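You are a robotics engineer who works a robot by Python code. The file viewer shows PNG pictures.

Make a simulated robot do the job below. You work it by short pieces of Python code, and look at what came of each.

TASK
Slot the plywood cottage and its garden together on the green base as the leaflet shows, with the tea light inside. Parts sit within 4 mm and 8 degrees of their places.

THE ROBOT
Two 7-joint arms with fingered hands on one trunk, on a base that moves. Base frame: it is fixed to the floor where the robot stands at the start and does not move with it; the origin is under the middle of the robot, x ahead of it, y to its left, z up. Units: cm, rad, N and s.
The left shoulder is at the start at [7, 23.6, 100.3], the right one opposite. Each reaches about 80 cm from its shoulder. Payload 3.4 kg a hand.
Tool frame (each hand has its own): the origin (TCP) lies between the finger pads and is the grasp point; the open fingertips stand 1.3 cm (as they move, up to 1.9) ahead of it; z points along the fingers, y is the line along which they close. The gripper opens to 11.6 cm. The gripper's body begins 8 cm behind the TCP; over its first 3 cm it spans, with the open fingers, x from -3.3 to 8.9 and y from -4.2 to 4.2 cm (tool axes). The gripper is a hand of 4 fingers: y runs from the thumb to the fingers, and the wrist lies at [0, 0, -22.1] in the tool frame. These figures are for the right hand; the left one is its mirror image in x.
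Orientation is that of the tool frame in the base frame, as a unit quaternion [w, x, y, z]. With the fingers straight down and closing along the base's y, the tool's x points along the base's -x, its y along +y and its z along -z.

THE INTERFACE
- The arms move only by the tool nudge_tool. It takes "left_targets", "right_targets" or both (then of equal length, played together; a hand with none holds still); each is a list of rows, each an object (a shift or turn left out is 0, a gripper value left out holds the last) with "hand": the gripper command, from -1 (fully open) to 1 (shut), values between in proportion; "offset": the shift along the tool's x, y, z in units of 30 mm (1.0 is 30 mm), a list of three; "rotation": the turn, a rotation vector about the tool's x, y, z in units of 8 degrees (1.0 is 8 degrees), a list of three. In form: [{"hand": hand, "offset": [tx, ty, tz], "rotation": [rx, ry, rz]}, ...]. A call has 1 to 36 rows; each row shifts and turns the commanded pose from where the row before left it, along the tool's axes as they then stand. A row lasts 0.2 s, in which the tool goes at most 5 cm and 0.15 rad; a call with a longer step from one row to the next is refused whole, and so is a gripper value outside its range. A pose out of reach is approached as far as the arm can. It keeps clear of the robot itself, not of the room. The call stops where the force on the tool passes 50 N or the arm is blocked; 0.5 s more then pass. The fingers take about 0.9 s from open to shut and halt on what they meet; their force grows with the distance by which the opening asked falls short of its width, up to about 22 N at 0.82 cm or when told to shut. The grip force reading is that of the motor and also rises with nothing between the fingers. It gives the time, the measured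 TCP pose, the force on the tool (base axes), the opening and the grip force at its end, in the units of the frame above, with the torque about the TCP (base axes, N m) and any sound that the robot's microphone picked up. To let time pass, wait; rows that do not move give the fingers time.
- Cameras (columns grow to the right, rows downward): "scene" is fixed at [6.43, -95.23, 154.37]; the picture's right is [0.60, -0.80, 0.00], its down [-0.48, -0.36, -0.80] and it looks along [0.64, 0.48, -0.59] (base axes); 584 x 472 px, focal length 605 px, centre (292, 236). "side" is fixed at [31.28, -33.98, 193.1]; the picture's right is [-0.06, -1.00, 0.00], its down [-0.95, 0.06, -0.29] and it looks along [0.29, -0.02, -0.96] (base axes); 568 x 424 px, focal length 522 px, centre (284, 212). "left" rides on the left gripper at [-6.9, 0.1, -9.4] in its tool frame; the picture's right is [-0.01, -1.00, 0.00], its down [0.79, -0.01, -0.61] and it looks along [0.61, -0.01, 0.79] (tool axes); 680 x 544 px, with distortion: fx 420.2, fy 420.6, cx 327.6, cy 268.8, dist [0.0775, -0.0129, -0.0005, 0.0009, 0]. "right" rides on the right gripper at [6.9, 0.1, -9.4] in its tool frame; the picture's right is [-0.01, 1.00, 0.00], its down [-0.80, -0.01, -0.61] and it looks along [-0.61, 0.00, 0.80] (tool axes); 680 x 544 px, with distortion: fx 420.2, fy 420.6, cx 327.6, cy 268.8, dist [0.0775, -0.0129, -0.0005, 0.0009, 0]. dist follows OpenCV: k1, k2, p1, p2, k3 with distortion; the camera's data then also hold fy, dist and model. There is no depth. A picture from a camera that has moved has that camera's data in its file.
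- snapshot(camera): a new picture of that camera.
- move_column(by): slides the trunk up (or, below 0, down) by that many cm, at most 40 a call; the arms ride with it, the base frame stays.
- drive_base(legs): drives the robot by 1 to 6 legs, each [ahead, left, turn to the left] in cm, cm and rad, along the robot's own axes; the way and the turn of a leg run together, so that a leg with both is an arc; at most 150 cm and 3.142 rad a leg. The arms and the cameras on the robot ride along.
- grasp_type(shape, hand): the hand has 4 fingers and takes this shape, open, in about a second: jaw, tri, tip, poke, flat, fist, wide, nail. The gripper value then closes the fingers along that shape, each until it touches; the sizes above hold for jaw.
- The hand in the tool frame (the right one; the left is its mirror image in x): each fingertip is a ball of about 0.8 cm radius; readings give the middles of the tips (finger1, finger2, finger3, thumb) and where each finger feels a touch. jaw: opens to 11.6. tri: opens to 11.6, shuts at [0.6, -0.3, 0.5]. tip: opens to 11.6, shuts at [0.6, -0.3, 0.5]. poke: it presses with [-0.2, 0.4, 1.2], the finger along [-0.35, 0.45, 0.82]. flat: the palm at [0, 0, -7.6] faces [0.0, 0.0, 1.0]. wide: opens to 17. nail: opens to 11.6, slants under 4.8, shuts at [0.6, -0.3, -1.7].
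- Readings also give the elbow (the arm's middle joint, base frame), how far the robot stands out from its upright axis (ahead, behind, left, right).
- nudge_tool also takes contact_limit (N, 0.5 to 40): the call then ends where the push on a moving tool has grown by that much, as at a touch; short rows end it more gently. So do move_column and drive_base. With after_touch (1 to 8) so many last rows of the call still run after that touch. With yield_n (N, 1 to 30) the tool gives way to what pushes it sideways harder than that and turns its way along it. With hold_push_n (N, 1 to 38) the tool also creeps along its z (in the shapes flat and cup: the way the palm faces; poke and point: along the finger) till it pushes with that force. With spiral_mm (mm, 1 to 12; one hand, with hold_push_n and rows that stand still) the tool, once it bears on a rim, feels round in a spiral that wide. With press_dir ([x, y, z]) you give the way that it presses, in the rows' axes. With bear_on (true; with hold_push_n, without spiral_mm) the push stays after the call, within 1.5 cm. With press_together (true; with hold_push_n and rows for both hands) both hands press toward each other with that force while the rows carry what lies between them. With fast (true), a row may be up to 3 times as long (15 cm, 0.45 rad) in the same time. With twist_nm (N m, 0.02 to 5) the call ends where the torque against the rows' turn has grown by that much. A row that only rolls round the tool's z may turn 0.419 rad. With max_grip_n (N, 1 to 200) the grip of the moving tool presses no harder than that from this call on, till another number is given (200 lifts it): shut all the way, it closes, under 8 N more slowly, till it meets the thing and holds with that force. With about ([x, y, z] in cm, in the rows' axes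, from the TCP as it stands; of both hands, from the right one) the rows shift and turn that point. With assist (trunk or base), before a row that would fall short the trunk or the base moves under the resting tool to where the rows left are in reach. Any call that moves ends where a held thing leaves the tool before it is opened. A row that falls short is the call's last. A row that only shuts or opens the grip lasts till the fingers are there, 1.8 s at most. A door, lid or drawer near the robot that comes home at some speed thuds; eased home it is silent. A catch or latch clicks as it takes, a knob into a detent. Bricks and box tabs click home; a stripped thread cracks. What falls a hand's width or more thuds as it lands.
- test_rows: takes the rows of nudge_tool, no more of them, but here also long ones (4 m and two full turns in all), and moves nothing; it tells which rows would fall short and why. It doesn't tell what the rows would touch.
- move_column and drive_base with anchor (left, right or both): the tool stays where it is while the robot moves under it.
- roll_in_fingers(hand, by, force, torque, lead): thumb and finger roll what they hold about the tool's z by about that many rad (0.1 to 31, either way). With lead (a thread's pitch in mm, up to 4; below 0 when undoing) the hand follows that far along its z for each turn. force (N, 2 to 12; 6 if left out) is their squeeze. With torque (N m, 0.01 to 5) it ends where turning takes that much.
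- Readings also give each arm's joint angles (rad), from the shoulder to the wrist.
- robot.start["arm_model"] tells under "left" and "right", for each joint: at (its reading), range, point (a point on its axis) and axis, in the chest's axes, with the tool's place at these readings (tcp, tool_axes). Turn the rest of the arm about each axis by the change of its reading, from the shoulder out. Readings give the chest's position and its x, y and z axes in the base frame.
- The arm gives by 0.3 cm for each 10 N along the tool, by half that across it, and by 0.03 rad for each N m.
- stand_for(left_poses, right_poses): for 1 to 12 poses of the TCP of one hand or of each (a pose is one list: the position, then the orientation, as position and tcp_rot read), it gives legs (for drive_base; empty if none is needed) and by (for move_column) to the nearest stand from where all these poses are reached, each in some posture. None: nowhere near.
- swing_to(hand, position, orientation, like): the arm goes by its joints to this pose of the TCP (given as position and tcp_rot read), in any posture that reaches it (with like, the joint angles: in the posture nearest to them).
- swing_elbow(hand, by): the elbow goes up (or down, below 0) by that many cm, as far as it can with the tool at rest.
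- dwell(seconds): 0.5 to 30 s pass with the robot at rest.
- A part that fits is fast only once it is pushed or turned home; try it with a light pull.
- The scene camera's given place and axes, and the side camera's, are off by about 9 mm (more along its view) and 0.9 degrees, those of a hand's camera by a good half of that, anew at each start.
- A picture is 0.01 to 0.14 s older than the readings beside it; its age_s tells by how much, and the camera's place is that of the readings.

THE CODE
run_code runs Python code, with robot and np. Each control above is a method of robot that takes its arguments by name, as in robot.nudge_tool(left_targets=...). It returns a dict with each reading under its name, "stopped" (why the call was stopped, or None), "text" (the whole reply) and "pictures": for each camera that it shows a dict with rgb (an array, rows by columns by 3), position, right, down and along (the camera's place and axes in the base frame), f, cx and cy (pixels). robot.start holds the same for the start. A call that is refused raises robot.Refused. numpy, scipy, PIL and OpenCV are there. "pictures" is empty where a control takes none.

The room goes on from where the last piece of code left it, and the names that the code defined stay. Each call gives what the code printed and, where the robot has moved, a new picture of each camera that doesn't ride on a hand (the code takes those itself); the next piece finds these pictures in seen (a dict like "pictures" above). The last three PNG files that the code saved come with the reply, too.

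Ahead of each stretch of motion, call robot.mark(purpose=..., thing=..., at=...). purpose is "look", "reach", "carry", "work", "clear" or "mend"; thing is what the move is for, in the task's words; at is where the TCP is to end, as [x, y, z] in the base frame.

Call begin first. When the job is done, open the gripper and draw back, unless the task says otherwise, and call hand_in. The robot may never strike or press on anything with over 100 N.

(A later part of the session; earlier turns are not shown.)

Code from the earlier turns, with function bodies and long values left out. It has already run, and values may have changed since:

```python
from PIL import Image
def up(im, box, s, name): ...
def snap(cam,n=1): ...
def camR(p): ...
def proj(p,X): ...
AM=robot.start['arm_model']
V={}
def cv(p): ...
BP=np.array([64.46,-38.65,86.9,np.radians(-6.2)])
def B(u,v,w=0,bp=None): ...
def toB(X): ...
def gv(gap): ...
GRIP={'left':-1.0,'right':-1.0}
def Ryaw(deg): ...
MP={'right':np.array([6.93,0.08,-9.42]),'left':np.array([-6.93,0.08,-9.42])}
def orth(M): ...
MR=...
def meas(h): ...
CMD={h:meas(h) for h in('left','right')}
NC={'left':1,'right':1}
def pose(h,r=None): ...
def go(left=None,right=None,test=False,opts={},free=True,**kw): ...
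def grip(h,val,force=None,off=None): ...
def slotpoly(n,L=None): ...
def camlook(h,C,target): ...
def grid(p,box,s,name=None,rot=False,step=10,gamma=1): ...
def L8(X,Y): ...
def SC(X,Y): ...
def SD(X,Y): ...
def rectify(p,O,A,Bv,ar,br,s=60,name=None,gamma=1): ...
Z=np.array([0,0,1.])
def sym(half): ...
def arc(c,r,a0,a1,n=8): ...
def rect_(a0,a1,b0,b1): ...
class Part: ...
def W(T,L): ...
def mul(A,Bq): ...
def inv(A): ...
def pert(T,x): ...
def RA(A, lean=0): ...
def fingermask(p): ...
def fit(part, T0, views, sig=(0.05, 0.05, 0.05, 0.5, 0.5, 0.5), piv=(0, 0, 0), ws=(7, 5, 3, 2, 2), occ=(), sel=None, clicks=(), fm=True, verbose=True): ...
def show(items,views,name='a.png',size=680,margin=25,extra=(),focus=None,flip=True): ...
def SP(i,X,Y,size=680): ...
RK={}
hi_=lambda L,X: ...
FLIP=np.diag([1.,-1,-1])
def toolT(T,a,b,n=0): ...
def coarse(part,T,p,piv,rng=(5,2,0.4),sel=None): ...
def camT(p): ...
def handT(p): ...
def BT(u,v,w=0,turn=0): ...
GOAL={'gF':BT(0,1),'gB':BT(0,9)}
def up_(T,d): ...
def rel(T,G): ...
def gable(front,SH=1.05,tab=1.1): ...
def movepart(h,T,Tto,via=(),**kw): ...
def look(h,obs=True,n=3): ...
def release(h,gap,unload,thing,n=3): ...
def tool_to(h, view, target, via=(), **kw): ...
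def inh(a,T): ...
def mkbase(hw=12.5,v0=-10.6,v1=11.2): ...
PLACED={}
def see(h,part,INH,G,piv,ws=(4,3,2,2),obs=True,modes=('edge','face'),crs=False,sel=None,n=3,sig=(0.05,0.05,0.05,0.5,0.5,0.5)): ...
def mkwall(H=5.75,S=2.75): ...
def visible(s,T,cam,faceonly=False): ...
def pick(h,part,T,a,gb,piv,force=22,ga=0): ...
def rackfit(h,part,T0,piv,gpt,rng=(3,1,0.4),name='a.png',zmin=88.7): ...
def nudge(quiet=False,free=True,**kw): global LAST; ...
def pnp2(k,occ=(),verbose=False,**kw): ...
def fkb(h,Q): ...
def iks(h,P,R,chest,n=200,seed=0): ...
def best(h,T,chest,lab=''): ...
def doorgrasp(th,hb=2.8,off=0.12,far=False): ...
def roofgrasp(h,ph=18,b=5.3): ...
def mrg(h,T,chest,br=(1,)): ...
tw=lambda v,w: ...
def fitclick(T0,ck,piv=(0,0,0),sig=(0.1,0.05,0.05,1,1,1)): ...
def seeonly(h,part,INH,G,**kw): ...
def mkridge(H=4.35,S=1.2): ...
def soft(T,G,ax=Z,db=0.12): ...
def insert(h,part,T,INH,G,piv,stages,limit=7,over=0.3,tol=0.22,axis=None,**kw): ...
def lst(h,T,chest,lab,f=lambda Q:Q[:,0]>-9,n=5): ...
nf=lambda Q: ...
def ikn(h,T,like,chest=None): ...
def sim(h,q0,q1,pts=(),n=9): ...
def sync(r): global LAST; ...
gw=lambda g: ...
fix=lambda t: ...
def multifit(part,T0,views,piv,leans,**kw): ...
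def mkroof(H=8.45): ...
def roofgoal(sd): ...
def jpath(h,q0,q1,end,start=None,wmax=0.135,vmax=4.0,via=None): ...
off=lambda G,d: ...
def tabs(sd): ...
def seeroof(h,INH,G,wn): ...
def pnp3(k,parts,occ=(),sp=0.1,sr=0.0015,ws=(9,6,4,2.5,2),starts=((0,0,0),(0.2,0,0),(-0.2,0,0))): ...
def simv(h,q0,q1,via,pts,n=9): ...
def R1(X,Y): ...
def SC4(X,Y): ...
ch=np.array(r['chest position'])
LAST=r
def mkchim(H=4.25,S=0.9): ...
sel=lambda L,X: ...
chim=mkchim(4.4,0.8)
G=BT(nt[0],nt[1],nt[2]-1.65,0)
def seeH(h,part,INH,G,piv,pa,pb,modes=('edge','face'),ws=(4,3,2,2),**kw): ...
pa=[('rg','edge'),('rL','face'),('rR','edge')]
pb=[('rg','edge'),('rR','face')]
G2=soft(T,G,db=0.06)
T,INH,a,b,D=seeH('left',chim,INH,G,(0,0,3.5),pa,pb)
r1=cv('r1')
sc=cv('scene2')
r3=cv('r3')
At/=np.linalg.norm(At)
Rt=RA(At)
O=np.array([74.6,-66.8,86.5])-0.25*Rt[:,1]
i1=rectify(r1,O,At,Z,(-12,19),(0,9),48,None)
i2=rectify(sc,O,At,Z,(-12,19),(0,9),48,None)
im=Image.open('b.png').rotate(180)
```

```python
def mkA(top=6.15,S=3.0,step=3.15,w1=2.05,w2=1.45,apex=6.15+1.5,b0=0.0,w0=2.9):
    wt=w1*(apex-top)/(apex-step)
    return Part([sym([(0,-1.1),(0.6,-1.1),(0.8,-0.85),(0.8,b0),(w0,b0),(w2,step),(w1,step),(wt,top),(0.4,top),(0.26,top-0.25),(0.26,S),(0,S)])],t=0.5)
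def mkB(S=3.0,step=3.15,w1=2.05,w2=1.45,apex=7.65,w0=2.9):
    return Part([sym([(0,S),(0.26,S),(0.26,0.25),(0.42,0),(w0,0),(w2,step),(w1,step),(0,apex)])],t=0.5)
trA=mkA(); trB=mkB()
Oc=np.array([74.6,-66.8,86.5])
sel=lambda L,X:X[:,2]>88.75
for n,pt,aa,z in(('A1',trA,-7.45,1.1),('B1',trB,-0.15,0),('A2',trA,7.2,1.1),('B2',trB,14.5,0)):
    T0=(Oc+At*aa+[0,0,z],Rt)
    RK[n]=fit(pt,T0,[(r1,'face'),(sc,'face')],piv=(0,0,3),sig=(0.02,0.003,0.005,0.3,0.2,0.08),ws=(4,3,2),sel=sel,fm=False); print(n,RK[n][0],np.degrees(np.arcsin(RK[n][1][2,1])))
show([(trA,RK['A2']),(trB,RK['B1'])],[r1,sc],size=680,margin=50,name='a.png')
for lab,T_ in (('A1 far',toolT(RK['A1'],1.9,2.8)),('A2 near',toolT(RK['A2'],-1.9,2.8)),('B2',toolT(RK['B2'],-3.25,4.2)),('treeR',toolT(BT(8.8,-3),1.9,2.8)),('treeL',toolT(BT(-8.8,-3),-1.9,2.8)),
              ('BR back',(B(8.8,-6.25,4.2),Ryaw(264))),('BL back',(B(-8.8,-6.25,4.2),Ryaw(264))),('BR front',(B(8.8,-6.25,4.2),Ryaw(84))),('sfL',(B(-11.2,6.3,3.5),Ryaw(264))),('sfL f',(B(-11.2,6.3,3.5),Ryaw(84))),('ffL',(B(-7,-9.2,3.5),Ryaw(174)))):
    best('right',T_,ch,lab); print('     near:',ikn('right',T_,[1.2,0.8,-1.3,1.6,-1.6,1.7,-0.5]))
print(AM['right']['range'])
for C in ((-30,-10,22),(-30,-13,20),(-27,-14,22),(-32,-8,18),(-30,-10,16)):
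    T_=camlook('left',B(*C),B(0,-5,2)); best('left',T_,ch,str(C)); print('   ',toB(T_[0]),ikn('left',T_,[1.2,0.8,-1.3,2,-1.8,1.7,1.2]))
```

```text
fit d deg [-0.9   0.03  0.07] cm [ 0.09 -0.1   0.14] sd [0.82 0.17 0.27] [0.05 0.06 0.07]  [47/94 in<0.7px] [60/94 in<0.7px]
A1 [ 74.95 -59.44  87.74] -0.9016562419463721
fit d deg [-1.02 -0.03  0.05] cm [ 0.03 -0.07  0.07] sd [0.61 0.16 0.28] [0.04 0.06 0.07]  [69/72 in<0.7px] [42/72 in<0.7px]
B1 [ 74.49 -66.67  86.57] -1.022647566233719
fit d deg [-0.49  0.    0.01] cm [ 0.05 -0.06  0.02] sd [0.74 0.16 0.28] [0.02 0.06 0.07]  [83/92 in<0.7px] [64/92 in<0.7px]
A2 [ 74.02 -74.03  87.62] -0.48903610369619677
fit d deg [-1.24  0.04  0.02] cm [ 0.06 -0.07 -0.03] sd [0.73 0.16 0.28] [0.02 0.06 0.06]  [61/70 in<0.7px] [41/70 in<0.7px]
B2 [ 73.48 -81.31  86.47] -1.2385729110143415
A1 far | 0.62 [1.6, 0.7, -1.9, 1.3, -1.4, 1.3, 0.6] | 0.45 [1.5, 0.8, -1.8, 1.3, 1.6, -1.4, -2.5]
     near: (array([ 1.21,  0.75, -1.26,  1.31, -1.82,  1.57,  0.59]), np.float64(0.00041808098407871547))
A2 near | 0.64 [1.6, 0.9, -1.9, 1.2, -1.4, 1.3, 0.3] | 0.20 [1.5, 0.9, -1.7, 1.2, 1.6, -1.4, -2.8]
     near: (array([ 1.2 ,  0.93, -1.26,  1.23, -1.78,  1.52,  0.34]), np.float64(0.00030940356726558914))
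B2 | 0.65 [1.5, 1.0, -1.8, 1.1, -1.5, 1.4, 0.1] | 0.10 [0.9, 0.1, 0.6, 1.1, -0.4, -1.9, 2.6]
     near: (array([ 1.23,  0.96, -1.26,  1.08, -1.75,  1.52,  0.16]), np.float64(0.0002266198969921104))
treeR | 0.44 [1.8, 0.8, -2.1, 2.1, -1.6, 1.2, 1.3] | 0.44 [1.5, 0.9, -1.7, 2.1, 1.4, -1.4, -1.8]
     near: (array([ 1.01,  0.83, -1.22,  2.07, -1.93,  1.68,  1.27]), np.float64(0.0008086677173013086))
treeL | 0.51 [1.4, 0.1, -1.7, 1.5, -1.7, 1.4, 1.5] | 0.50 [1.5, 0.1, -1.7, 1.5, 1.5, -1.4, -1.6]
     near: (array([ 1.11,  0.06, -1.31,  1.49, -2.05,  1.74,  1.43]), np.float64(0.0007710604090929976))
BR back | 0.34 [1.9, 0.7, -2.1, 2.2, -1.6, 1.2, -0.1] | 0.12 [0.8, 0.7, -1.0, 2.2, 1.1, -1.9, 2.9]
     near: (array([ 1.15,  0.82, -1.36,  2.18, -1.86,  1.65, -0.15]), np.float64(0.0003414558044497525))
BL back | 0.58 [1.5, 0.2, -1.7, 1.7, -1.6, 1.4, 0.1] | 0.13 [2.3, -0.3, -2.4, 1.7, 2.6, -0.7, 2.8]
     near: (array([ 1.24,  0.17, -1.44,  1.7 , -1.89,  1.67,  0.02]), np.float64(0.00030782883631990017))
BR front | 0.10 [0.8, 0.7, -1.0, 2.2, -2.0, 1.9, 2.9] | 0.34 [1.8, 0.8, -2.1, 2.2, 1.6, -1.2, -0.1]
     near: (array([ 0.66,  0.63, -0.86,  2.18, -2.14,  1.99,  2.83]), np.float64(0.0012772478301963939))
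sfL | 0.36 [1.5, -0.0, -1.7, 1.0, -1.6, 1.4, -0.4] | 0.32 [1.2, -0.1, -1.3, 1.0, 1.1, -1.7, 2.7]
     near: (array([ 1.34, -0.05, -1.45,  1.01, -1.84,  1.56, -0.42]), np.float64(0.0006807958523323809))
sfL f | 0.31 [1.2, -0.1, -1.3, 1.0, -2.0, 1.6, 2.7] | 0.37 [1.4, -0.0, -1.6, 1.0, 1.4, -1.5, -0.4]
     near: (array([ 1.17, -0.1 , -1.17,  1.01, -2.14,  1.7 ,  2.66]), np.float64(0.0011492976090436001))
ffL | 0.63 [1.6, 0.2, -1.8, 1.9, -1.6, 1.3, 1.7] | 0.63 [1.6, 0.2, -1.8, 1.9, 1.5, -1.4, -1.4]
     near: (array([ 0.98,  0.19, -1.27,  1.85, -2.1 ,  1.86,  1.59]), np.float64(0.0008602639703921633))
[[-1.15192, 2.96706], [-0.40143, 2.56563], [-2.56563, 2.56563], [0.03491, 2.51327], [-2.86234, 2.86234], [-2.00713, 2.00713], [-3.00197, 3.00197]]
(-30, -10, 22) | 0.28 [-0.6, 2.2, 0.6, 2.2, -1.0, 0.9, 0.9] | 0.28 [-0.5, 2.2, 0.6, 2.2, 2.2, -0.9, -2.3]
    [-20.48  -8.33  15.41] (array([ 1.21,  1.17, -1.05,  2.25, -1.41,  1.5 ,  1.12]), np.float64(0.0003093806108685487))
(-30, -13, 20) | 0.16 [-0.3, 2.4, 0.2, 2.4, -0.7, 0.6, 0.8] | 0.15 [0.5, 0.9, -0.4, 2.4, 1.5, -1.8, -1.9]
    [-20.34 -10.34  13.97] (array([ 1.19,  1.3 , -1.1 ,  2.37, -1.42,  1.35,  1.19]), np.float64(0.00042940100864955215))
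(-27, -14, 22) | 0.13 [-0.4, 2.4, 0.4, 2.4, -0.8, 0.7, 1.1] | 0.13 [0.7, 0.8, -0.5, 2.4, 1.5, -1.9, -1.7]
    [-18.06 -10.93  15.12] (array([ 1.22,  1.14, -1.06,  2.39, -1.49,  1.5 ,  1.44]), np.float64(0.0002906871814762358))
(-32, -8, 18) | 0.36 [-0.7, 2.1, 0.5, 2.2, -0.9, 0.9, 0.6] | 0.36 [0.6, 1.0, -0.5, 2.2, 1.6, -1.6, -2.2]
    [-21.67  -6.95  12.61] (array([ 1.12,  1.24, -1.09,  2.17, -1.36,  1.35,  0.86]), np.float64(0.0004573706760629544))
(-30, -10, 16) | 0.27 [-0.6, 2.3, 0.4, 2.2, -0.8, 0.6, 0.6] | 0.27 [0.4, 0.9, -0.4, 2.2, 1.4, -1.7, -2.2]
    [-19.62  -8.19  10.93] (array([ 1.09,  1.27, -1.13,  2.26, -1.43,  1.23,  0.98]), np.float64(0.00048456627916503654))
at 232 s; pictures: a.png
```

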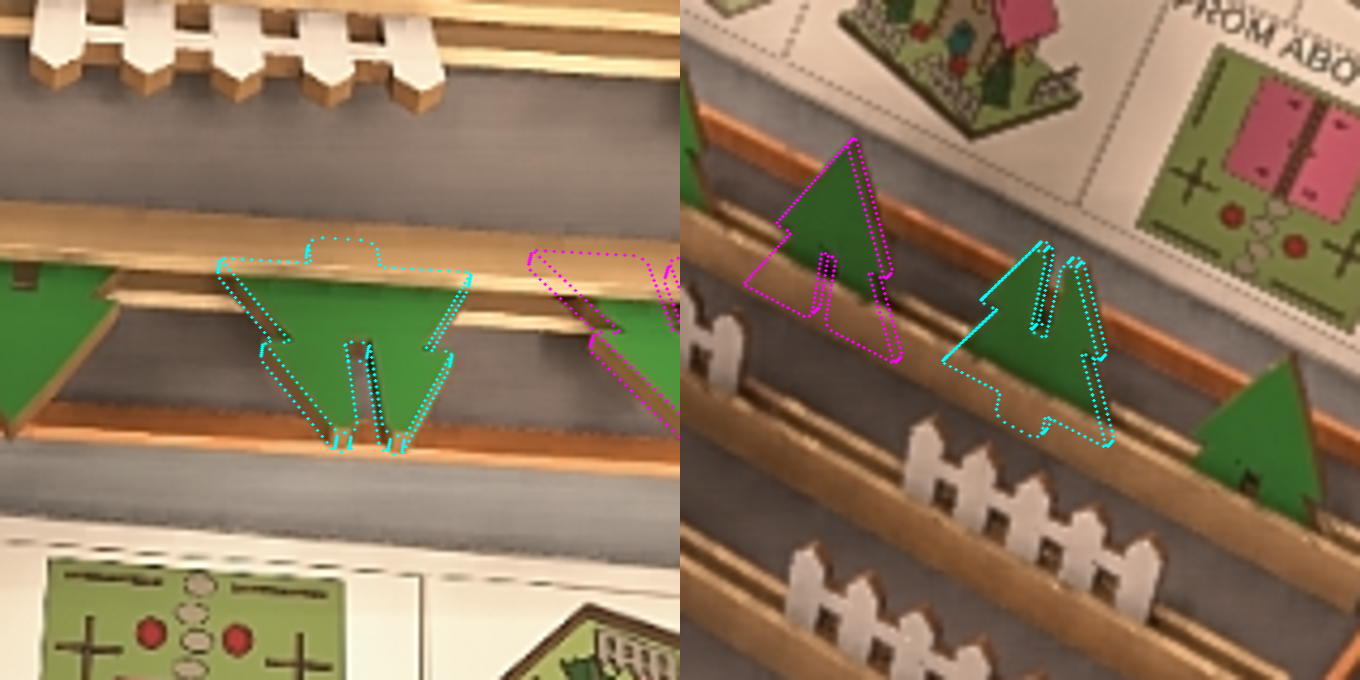

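```python
release('left',2.6,0.15,"chimney",n=3)
P,R=pose('left'); Pob,Rob=camlook('left',B(-30,-12,21),B(0,-5,2))
Tg=toolT(RK['A1'],1.9,2.85); Tg=(Tg[0],RA(RK['A1'][1][:,0])@FLIP)
wl=[(P+[0,0,4.0],R),(B(-10,-1,20.5),R,-1),(Pob,Rob,-1)]
wr=[(Tg[0]+[0,1.5,11],Tg[1],gv(4)),(Tg[0]+[0,0,4.8],Tg[1],gv(3.2))]
go(left=wl,right=wr,test=True)
```

```text
10 every row is in reach
left fingertips at the last pose, as now bent (base frame): [[53.7, -15.9, 101.4], [54.1, -19.4, 102.7], [58.3, -18.9, 102.8], [57.9, -15.4, 101.4]]
right fingertips at the last pose, as now bent (base frame): [[68.2, -62.8, 94.9], [68.5, -59.0, 94.9], [81.7, -59.9, 94.9], [81.4, -63.6, 94.9]]
at 234 s; pictures: scene, side
```

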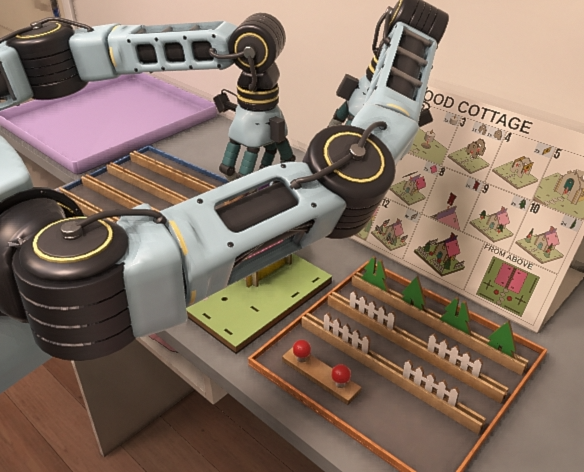

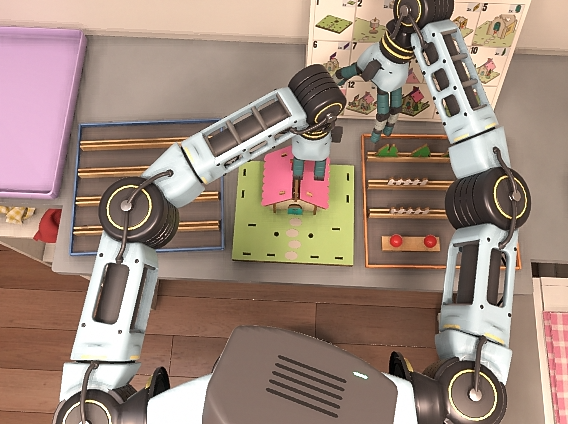

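```python
wl=[(P+[0,0,4.5],R),(B(-10,0.5,21),R,-1),(Pob,Rob,-1)]
robot.mark(purpose="reach",thing="first tree (slot at top)",at=list(Tg[0]))
r=go(left=wl,right=wr)
T1,a=rackfit('right',trA,RK['A1'],(0,0,3),(0,0,2.85),name='b.png')
V['ob']=snap('left',3); b=pnp2('ob',[])
Image.fromarray(np.hstack([a['rgb'],b['rgb']])).save('a.png')
show([PLACED['ch'],PLACED['rg']],[b,cv(snap('scene',3))],size=560,margin=30,name='c.png')
```

```text
t=237.8 left P=[56.13, -17.51, 102.57] F=[0.6, 0.2, -0.1] gap=11.59 gf=0.0 err=[ 0.13 -0.12 -0.03] J=[ 1.5  1.3 -1.3  2.3 -1.4  1.3  1.2]
t=237.8 right P=[74.77, -61.37, 95.25] F=[-0.1, -0.4, -0.4] gap=3.26 gf=0.1 err=[-0.19  0.01 -0.17] J=[ 1.3  0.8 -1.3  1.4 -1.8  1.6  0.6]
coarse [ 0.6  -0.5   0.13]
fit d deg [-0.18  0.08 -0.54] cm [ 0.12 -0.05  0.03] sd [0.18 0.11 0.24] [0.02 0.01 0.03]  [75/160 in<0.7px]
grasp in tool [-1.8  -0.38  4.53] [-0.68 -0.2   0.78]
at 238 s; pictures: scene, side, b.png, a.png, c.png
```

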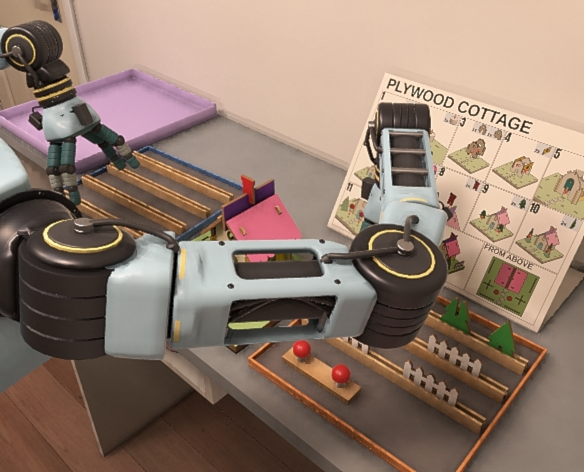

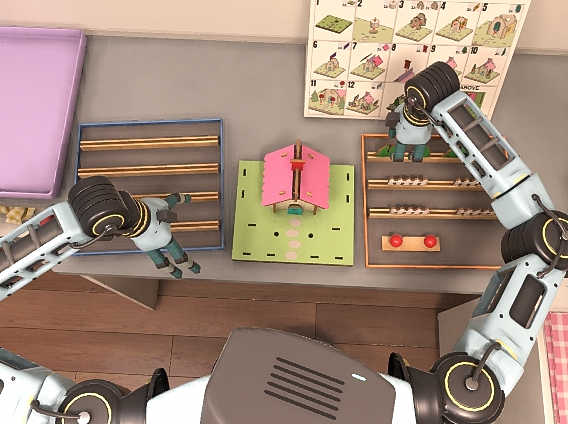

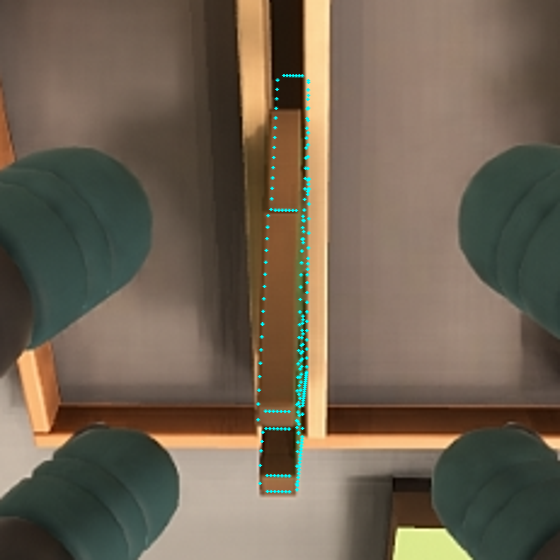

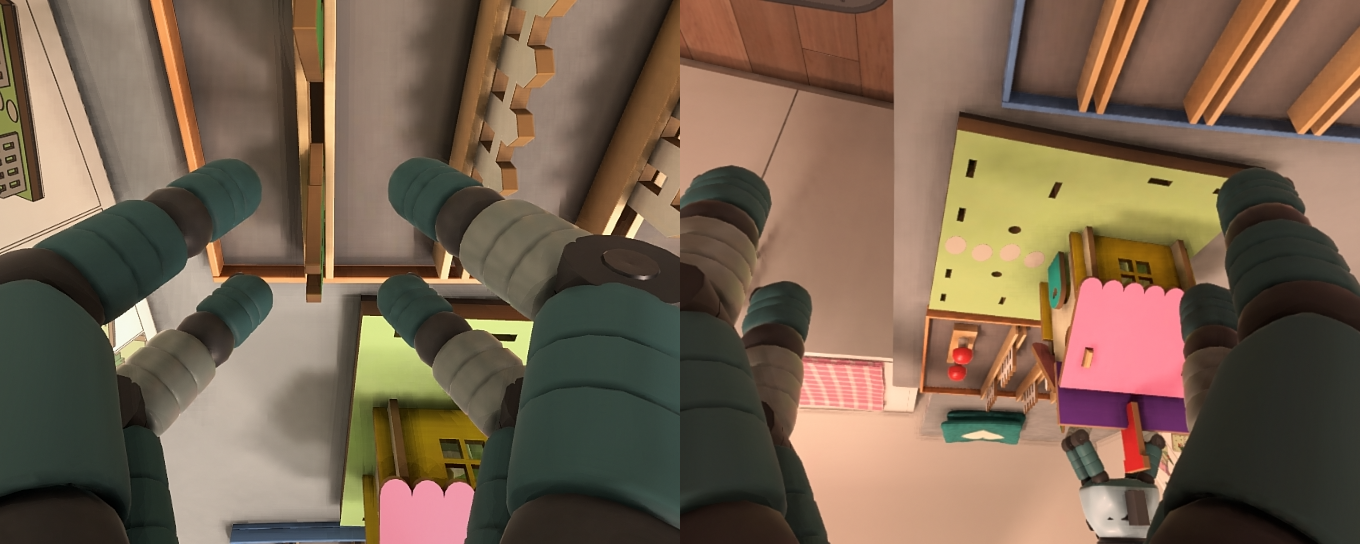

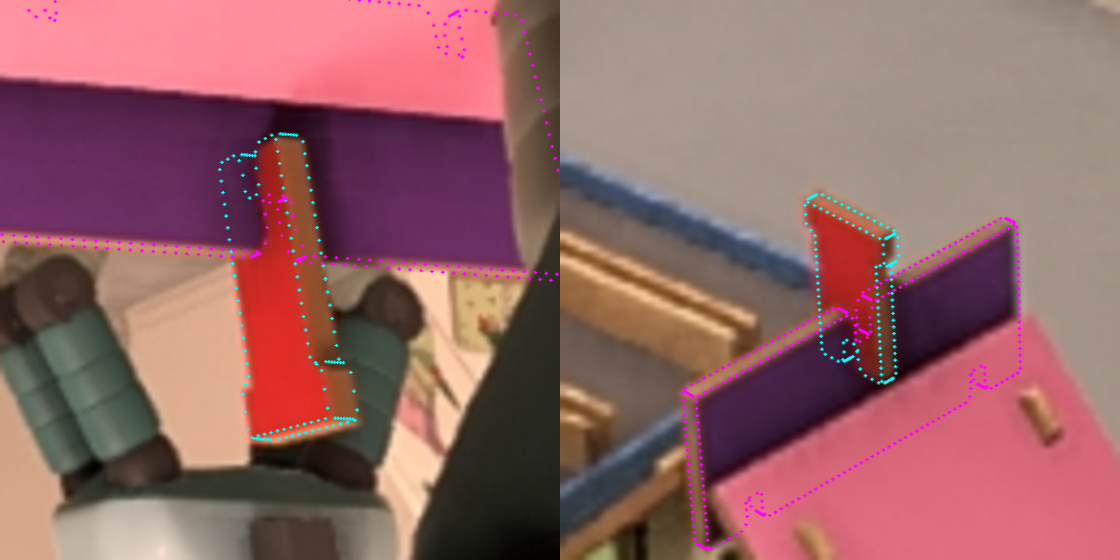

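```python
def pick2(h,part,T,a,gb,ga,force=20,db=0.1):
    Tg=(W(T,(ga,0,gb)),RA(T[1][:,0],0.5*np.degrees(np.arcsin(T[1][2,1])))@FLIP); H=handT(a)
    e=(H[0]-Tg[0])@Tg[1][:,1]; Tg=(Tg[0]+Tg[1][:,1]*np.sign(e)*min(abs(e)*0.4,db),Tg[1])
    mid=(Tg[0]+Z*(H[0][2]-Tg[0][2])*0.55,Tg[1])
    r=tool_to(h,a,Tg,via=[mid],v=2.5,acc=1,blend=0.3,opts=dict(contact_limit=4)); assert not r['stopped']
    V['g']=snap(h,3); a_=cv('g'); print('grasp point in tool',mul(inv(handT(a_)),(W(T,(ga,0,gb)),T[1]))[0])
    return a_
a_=pick2('right',trA,T1,a,2.85,1.9)
T2=fit(trA,T1,[(a_,'edge')],piv=(0,0,3),sig=(0.01,0.002,0.01,0.3,0.2,0.06),ws=(5,3,2),sel=lambda L,X:X[:,2]>88.7)
print(mul(inv(handT(a_)),(W(T2,(1.9,0,2.85)),T2[1]))[0])
show([(trA,T2)],[a_],size=560,margin=50,name='b.png')
```

```text
t=240.3 right P=[75.19, -61.5, 90.93] F=[0.1, 1.0, -0.4] gap=3.26 gf=0.0 err=[0.08 0.02 0.14] J=[ 1.2  0.8 -1.3  1.3 -1.8  1.6  0.6]
grasp point in tool [0.05 0.14 0.29]
fit d deg [-0.42  0.05  0.4 ] cm [-0.06  0.07 -0.12] sd [0.18 0.11 0.32] [0.02 0.01 0.02]  [63/93 in<0.7px]
[-0.02  0.06  0.42]
at 240 s; pictures: scene, side, b.png
```

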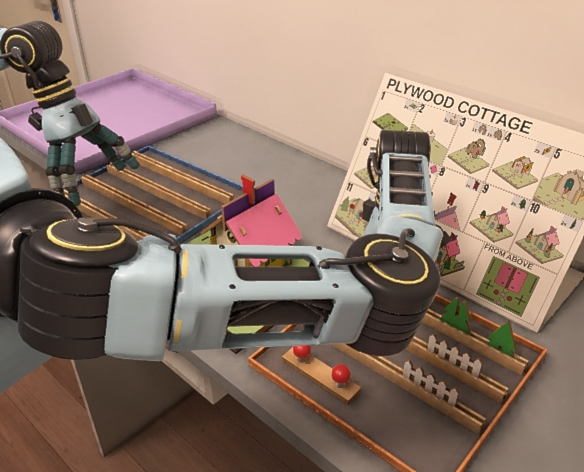

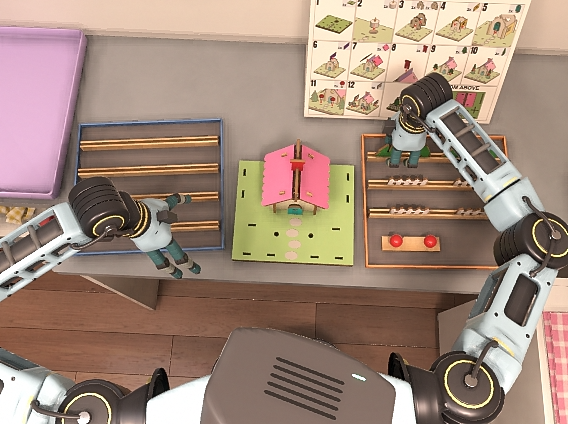

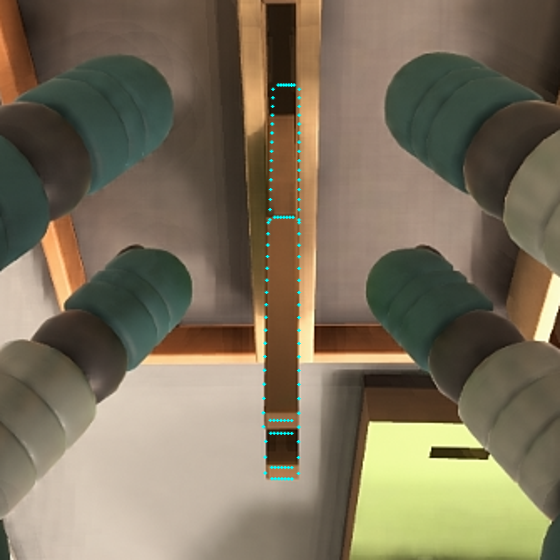

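```python
r=grip('right',1.0,20,off=(0,0,0.42/3)); assert r['right_gripper_force']>10
V['g']=snap('right',3); a=cv('g')
T=fit(trA,T2,[(a,'edge')],piv=(0,0,3),sig=(0.03,0.002,0.02,0.1,0.2,0.03),ws=(5,3,2),sel=lambda L,X:X[:,2]>88.7); INH=inh(a,T)
show([(trA,T)],[a],size=560,margin=50,name='b.png')
print(slotpoly('treeR'), toB(np.mean(slotpoly('treeR')[:4],0)))
```

```text
t=242.5 right P=[75.15, -61.31, 90.35] F=[-0.7, 0.4, -0.4] gap=0.0 gf=20.1 err=[-0.    0.09 -0.01] J=[ 1.2  0.8 -1.3  1.3 -1.8  1.6  0.6]
  tips [[1.82, 0.61, 0.42], [-2.07, 0.63, 0.51], [-1.92, -0.87, 0.39], [1.9, -0.36, 0.29]]
fit d deg [-3.    0.09  0.89] cm [0.05 0.07 0.03] sd [0.12 0.11 0.19] [0.02 0.01 0.01]  [69/150 in<0.7px]
in hand [-1.92  0.1   2.73] [-3.62  0.   -1.02]
[[ 59.32 -46.18  87.91]
 [ 59.13 -47.87  87.91]
 [ 59.63 -47.93  87.91]
 [ 59.82 -46.24  87.91]
 [ 59.32 -46.18  87.91]] [ 8.8 -3.   0. ]
at 242 s; pictures: scene, side, b.png
```

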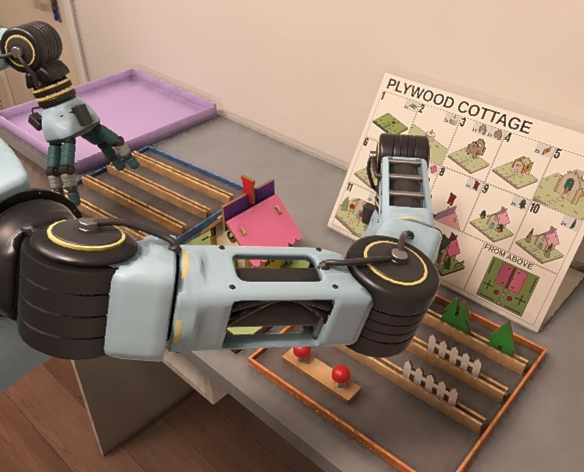

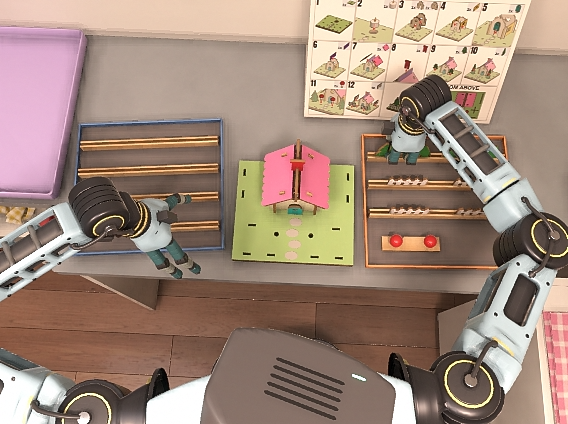

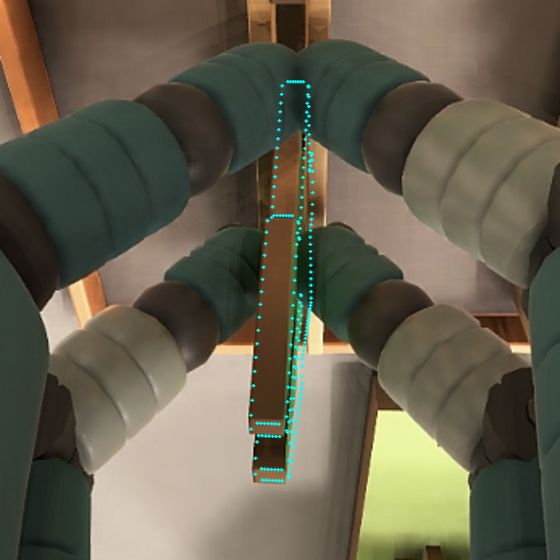

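```python
G=BT(8.8,-3,0,0); GOAL['tAR']=G
hp=lambda T_:mul(T_,inv(INH))
P,R=pose('right'); wp=[(P+[0,0,3],R),(P+[-1.5,1.0,7],R),hp(BT(13,3,6.8)),hp(BT(9.4,-2.8,5.0)),hp(up_(G,2.6))]
go(right=wp,test=True)
robot.mark(purpose="carry",thing="first tree (slot at top)",at=list(hp(G)[0]))
r=go(right=wp)
T,a,b=seeonly('right',trA,INH,G)
show([(trA,T)],[a,b],size=680,margin=30,name='a.png',extra=[slotpoly('treeR')])
```

```text
9 every row is in reach
right fingertips at the last pose, as now bent (base frame): [[58.3, -50.8, 92.8], [58.9, -47.0, 92.7], [60.4, -47.2, 92.9], [59.3, -50.8, 92.9]]
Traceback (most recent call last):
  File "code60", line 12, in nudge
    Pm,Rm=meas(h); ERR[h]=(Pm-P,np.degrees(Rot.from_matrix(Rm@R.T).as_rotvec()))
          ~~~~^^^
  File "code23", line 3, in meas
    p=snap(h); P,R=hp(p); P2,R2=pose(h,LAST); LOG.append((h,R.T@(P2-P),Rot.from_matrix(R.T@R2).as_rotvec()))
                   ~~^^^
  File "code121", line 2, in <lambda>
    hp=lambda T_:mul(T_,inv(INH))
                 ~~~^^^^^^^^^^^^^
  File "code36", line 32, in mul
    def mul(A,Bq): return (A[0]+A[1]@Bq[0],A[1]@Bq[1])
                           ~^^^
KeyError: 0
at 245 s; pictures: scene, side
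```

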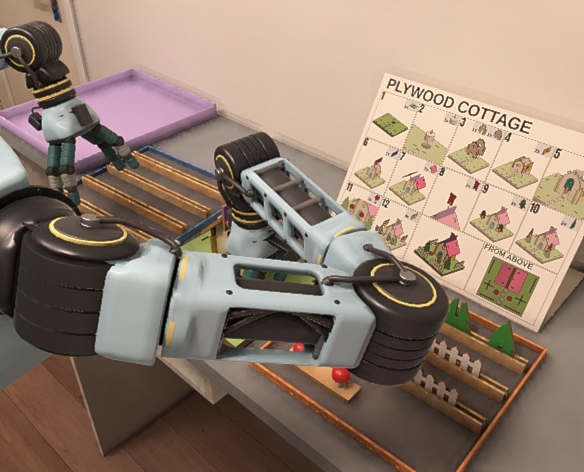

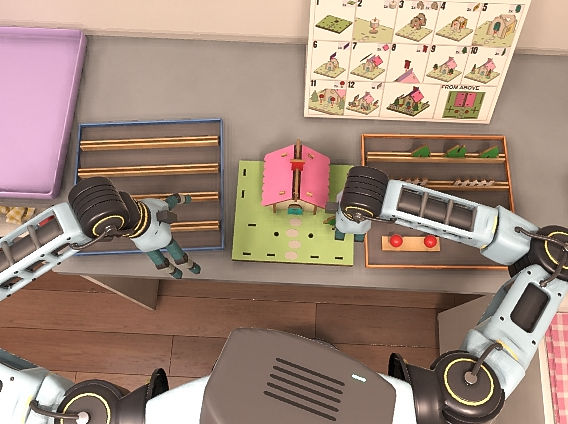

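```python
def hp(p):
    h=p['cam']; R=orth(camR(p))@MR[h].T; return np.array(p['position'])-R@MP[h],R
handfor=lambda T_:mul(T_,inv(INH))
CMD['right']=meas('right'); NC['right']=1; print(CMD['right'][0],wp[-1][0],LAST['right_force'],LAST['stopped'],GRIP)
T,a,b=seeonly('right',trA,INH,G)
show([(trA,T)],[a,b],size=680,margin=30,name='a.png',extra=[slotpoly('treeR')])
```

```text
[ 59.2  -48.8   93.22] [ 59.16 -48.95  93.24] [-0.2, -0.1, -0.6] None {'left': -1.0, 'right': 1.0}
part vs goal: a,n,b [-0.14  0.07  2.65] deg (lean,roll,yaw) [ 0.05 -0.06 -0.21]
at 245 s; pictures: a.png
```

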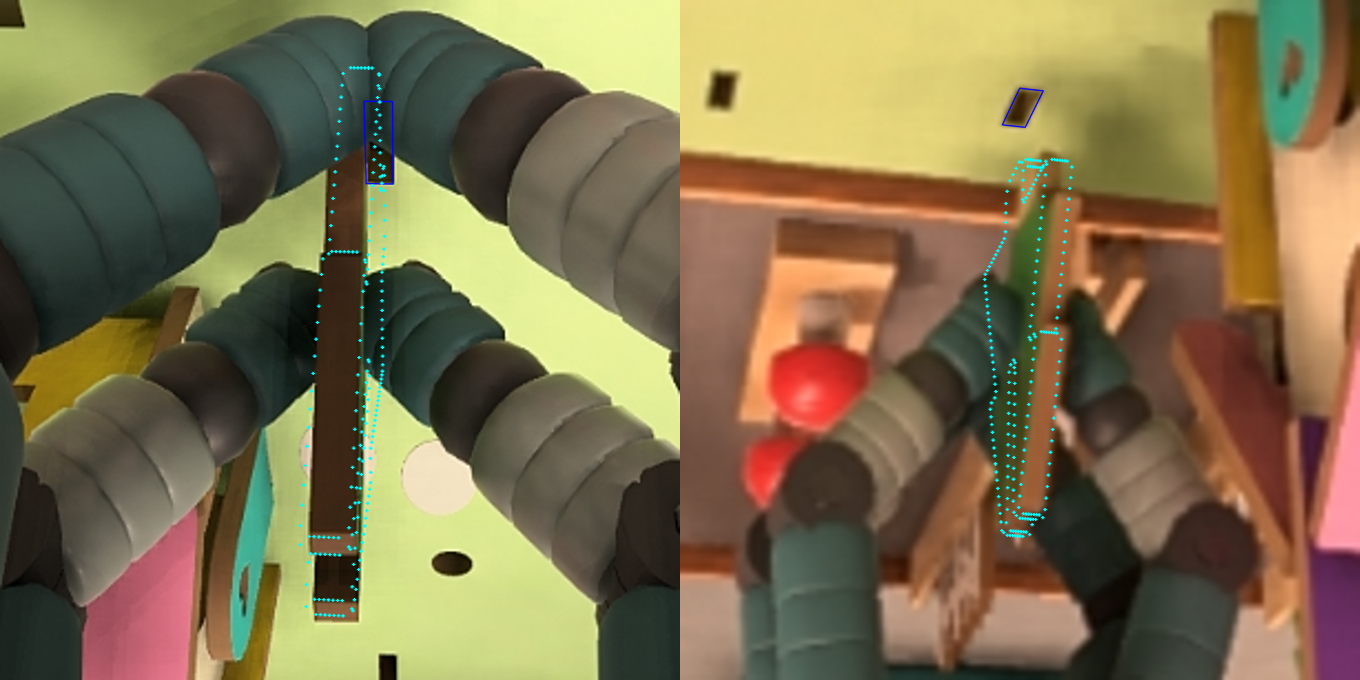

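```python
def mkA(top=6.2,S=3.0,step=3.15,w1=2.05,w2=1.45,apex=7.65,b0=0.8,w0=2.55,tl=1.1,tw_=0.8):
    wt=w1*(apex-top)/(apex-step)
    return Part([sym([(0,-tl),(tw_-0.2,-tl),(tw_,-tl+0.25),(tw_,b0),(w0,b0),(w2,step),(w1,step),(wt,top),(0.4,top),(0.26,top-0.25),(0.26,S),(0,S)])],t=0.5)
trA=mkA()
T=multifit(trA,T,[(a,'edge'),(b,'edge')],(0,0,2.3),[-1,0,1,2,3],ws=(5,3,2,2),occ=list(PLACED.values()),fm=False,sel=lambda L,X:L[:,2]>0.7)
D=rel(T,G); INH=inh(a,T)
show([(trA,T)],[a,b],size=680,margin=20,name='a.png',extra=[slotpoly('treeR')])
q=proj(b,W(T,(0,0,0)))[0]; V['ob']=snap('left',8); b=cv('ob')
up(b['rgb'],(int(q[0]-20),int(q[1]-25),int(q[0]+20),int(q[1]+25)),16,'b.png')
```

```text
multifit inliers 241 from lean 0
part vs goal: a,n,b [-0.23  0.29  2.57] deg (lean,roll,yaw) [ 3.02  0.05 -1.86]
in hand [-2.02 -0.12  2.84] [-0.65 -0.08  0.64]
at 245 s; pictures: a.png, b.png
```

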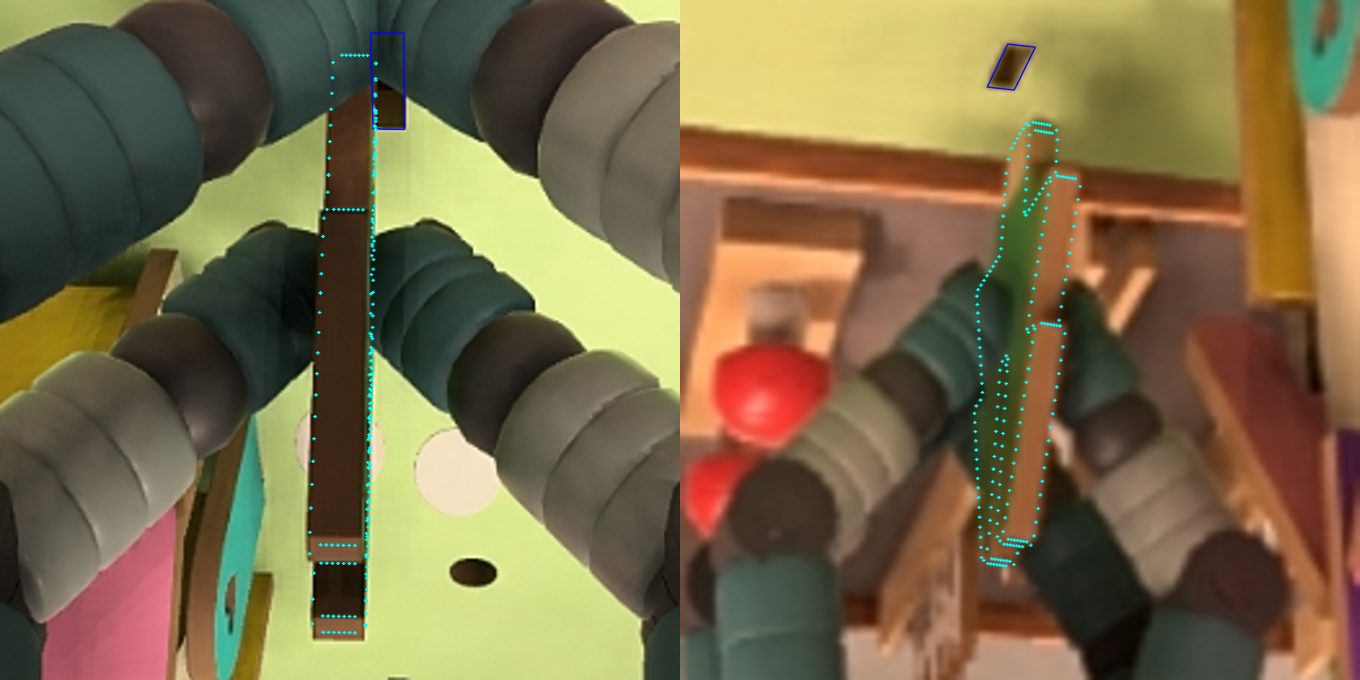

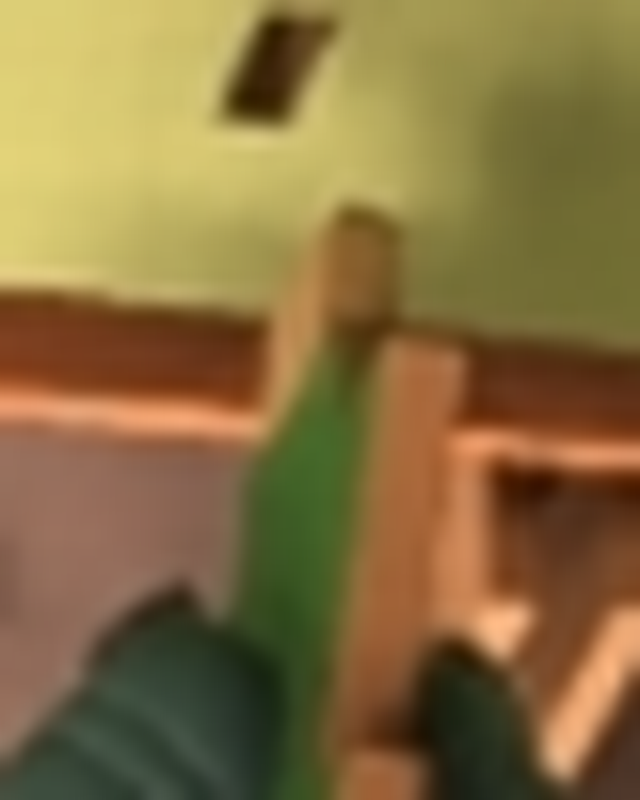

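```python
def seeG(part,INH,G,piv,modes=('edge','edge'),ws=(4,3,2,2),leans=None,sel=None,fm=False,sig=(0.05,0.03,0.05,0.3,0.5,0.2),h='right',name='a.png',extra=(),margin=25,items=()):
    o={'left':'right','right':'left'}[h]; V['g']=snap(h,3); V['ob']=snap(o,4); T=mul(handT(cv('g')),INH)
    a=pnp2('g',[(part,T)]); b=pnp2('ob',[(part,T)]); T=mul(handT(a),INH)
    ab=lambda L,X:(X[:,2]>BP[2]+0.1)&(sel(L,X) if sel else True); vs=[(a,modes[0]),(b,modes[1])]
    kw=dict(ws=ws,occ=list(PLACED.values()),sel=ab,fm=fm,sig=sig)
    T=multifit(part,T,vs,piv,leans,**kw) if leans else fit(part,T,vs,piv=piv,**kw)
    D=rel(T,G); I=inh(a,T)
    if name: show([(part,T)]+list(items),[a,b],size=680,margin=margin,name=name,extra=extra)
    return T,I,a,b,D
G2=soft(T,G,db=0.08)
r=movepart('right',T,up_(G2,1.4),via=[up_(G2,2.0)],v=2.5,acc=1,blend=0.1,opts=dict(contact_limit=4))
T,INH,a,b,D=seeG(trA,INH,G,(0,0,2.3),extra=[slotpoly('treeR')])
```

```text
t=245.9 right P=[59.32, -49.15, 92.27] F=[-0.8, -0.5, 0.3] gap=0.0 gf=20.1 err=[ 0.06 -0.13  0.17] J=[ 1.2  0.9 -1.3  2.1 -1.8  1.6  1.3]
fit d deg [0.08 0.17 0.06] cm [-0.01  0.    0.  ] sd [0.05 0.4  0.1 ] [0.02 0.   0.01]  [133/206 in<0.7px] [146/226 in<0.7px]
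part vs goal: a,n,b [0.04 0.08 1.51] deg (lean,roll,yaw) [-0.16  0.16  0.37]
in hand [-2.03 -0.12  2.83] [-0.57 -0.24  0.58]
at 246 s; pictures: scene, side, a.png
```

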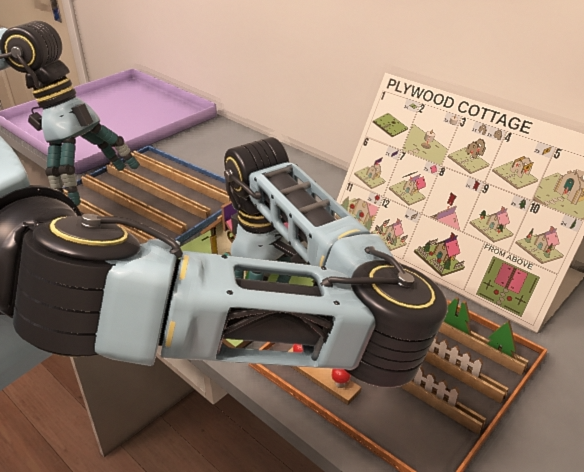

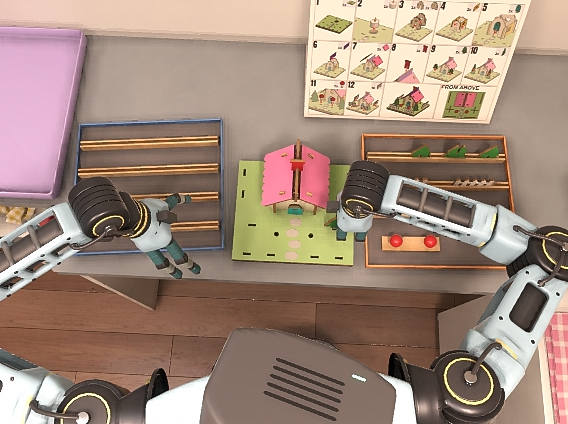

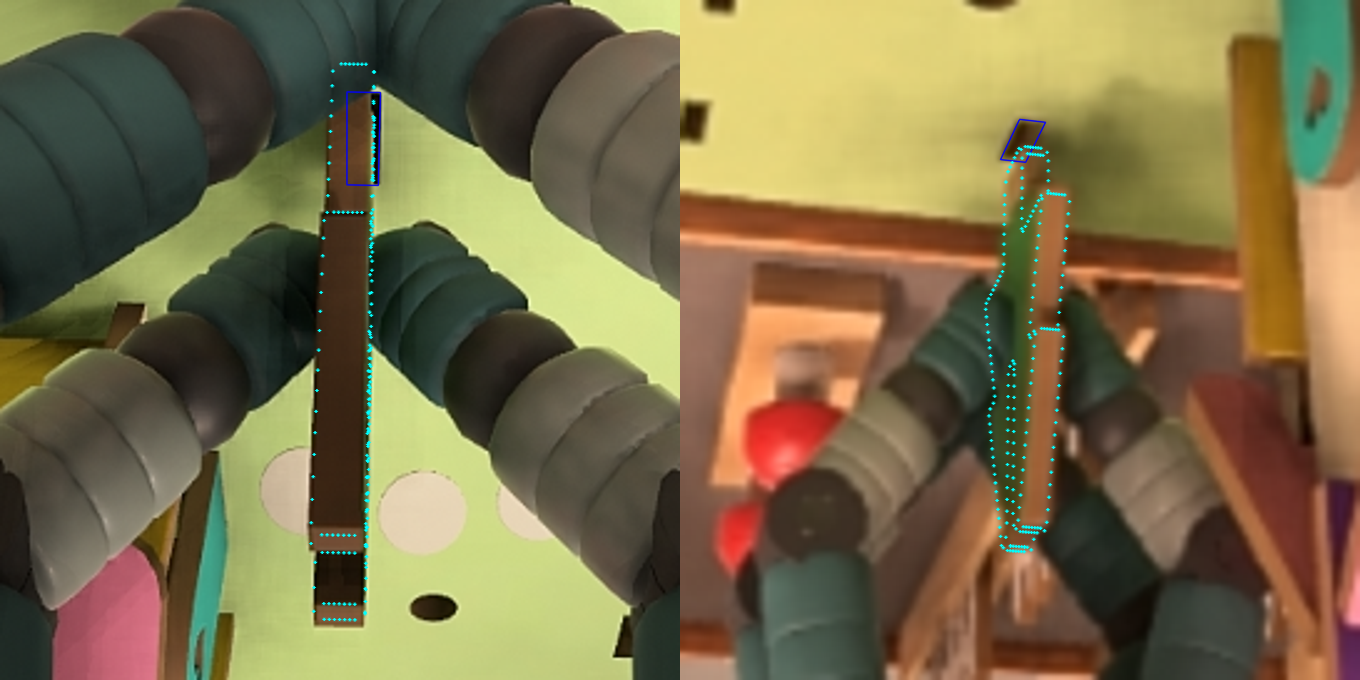

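```python
G2=soft(T,G,db=0.08)
r=movepart('right',T,up_(G2,-0.3),via=[up_(G2,1.25)],v=1.6,acc=1,blend=0.1,opts=dict(contact_limit=6))
T,INH,a,b,D=seeG(trA,INH,G,(0,0,2.3),extra=[slotpoly('treeR')])
```

```text
t=247.9 right P=[59.17, -48.96, 90.67] F=[-0.8, -0.5, 2.7] gap=0.0 gf=19.9 err=[-0.05  0.01  0.34] J=[ 1.2  0.9 -1.4  2.1 -1.9  1.6  1.3]
STOPPED stopped in row 6 (right hand): the force on the tool changed by as much as was asked; the commanded pose now lies on the row's line, as far along as the tool got
fit d deg [-0.38  0.64  0.37] cm [ 0.02 -0.    0.06] sd [0.07 0.51 0.1 ] [0.02 0.   0.01]  [115/190 in<0.7px] [128/191 in<0.7px]
part vs goal: a,n,b [ 0.   -0.01  0.05] deg (lean,roll,yaw) [-0.29  0.56  0.26]
in hand [-2.04 -0.11  2.78] [-0.95 -0.89  0.21]
at 248 s; pictures: scene, side, a.png
```

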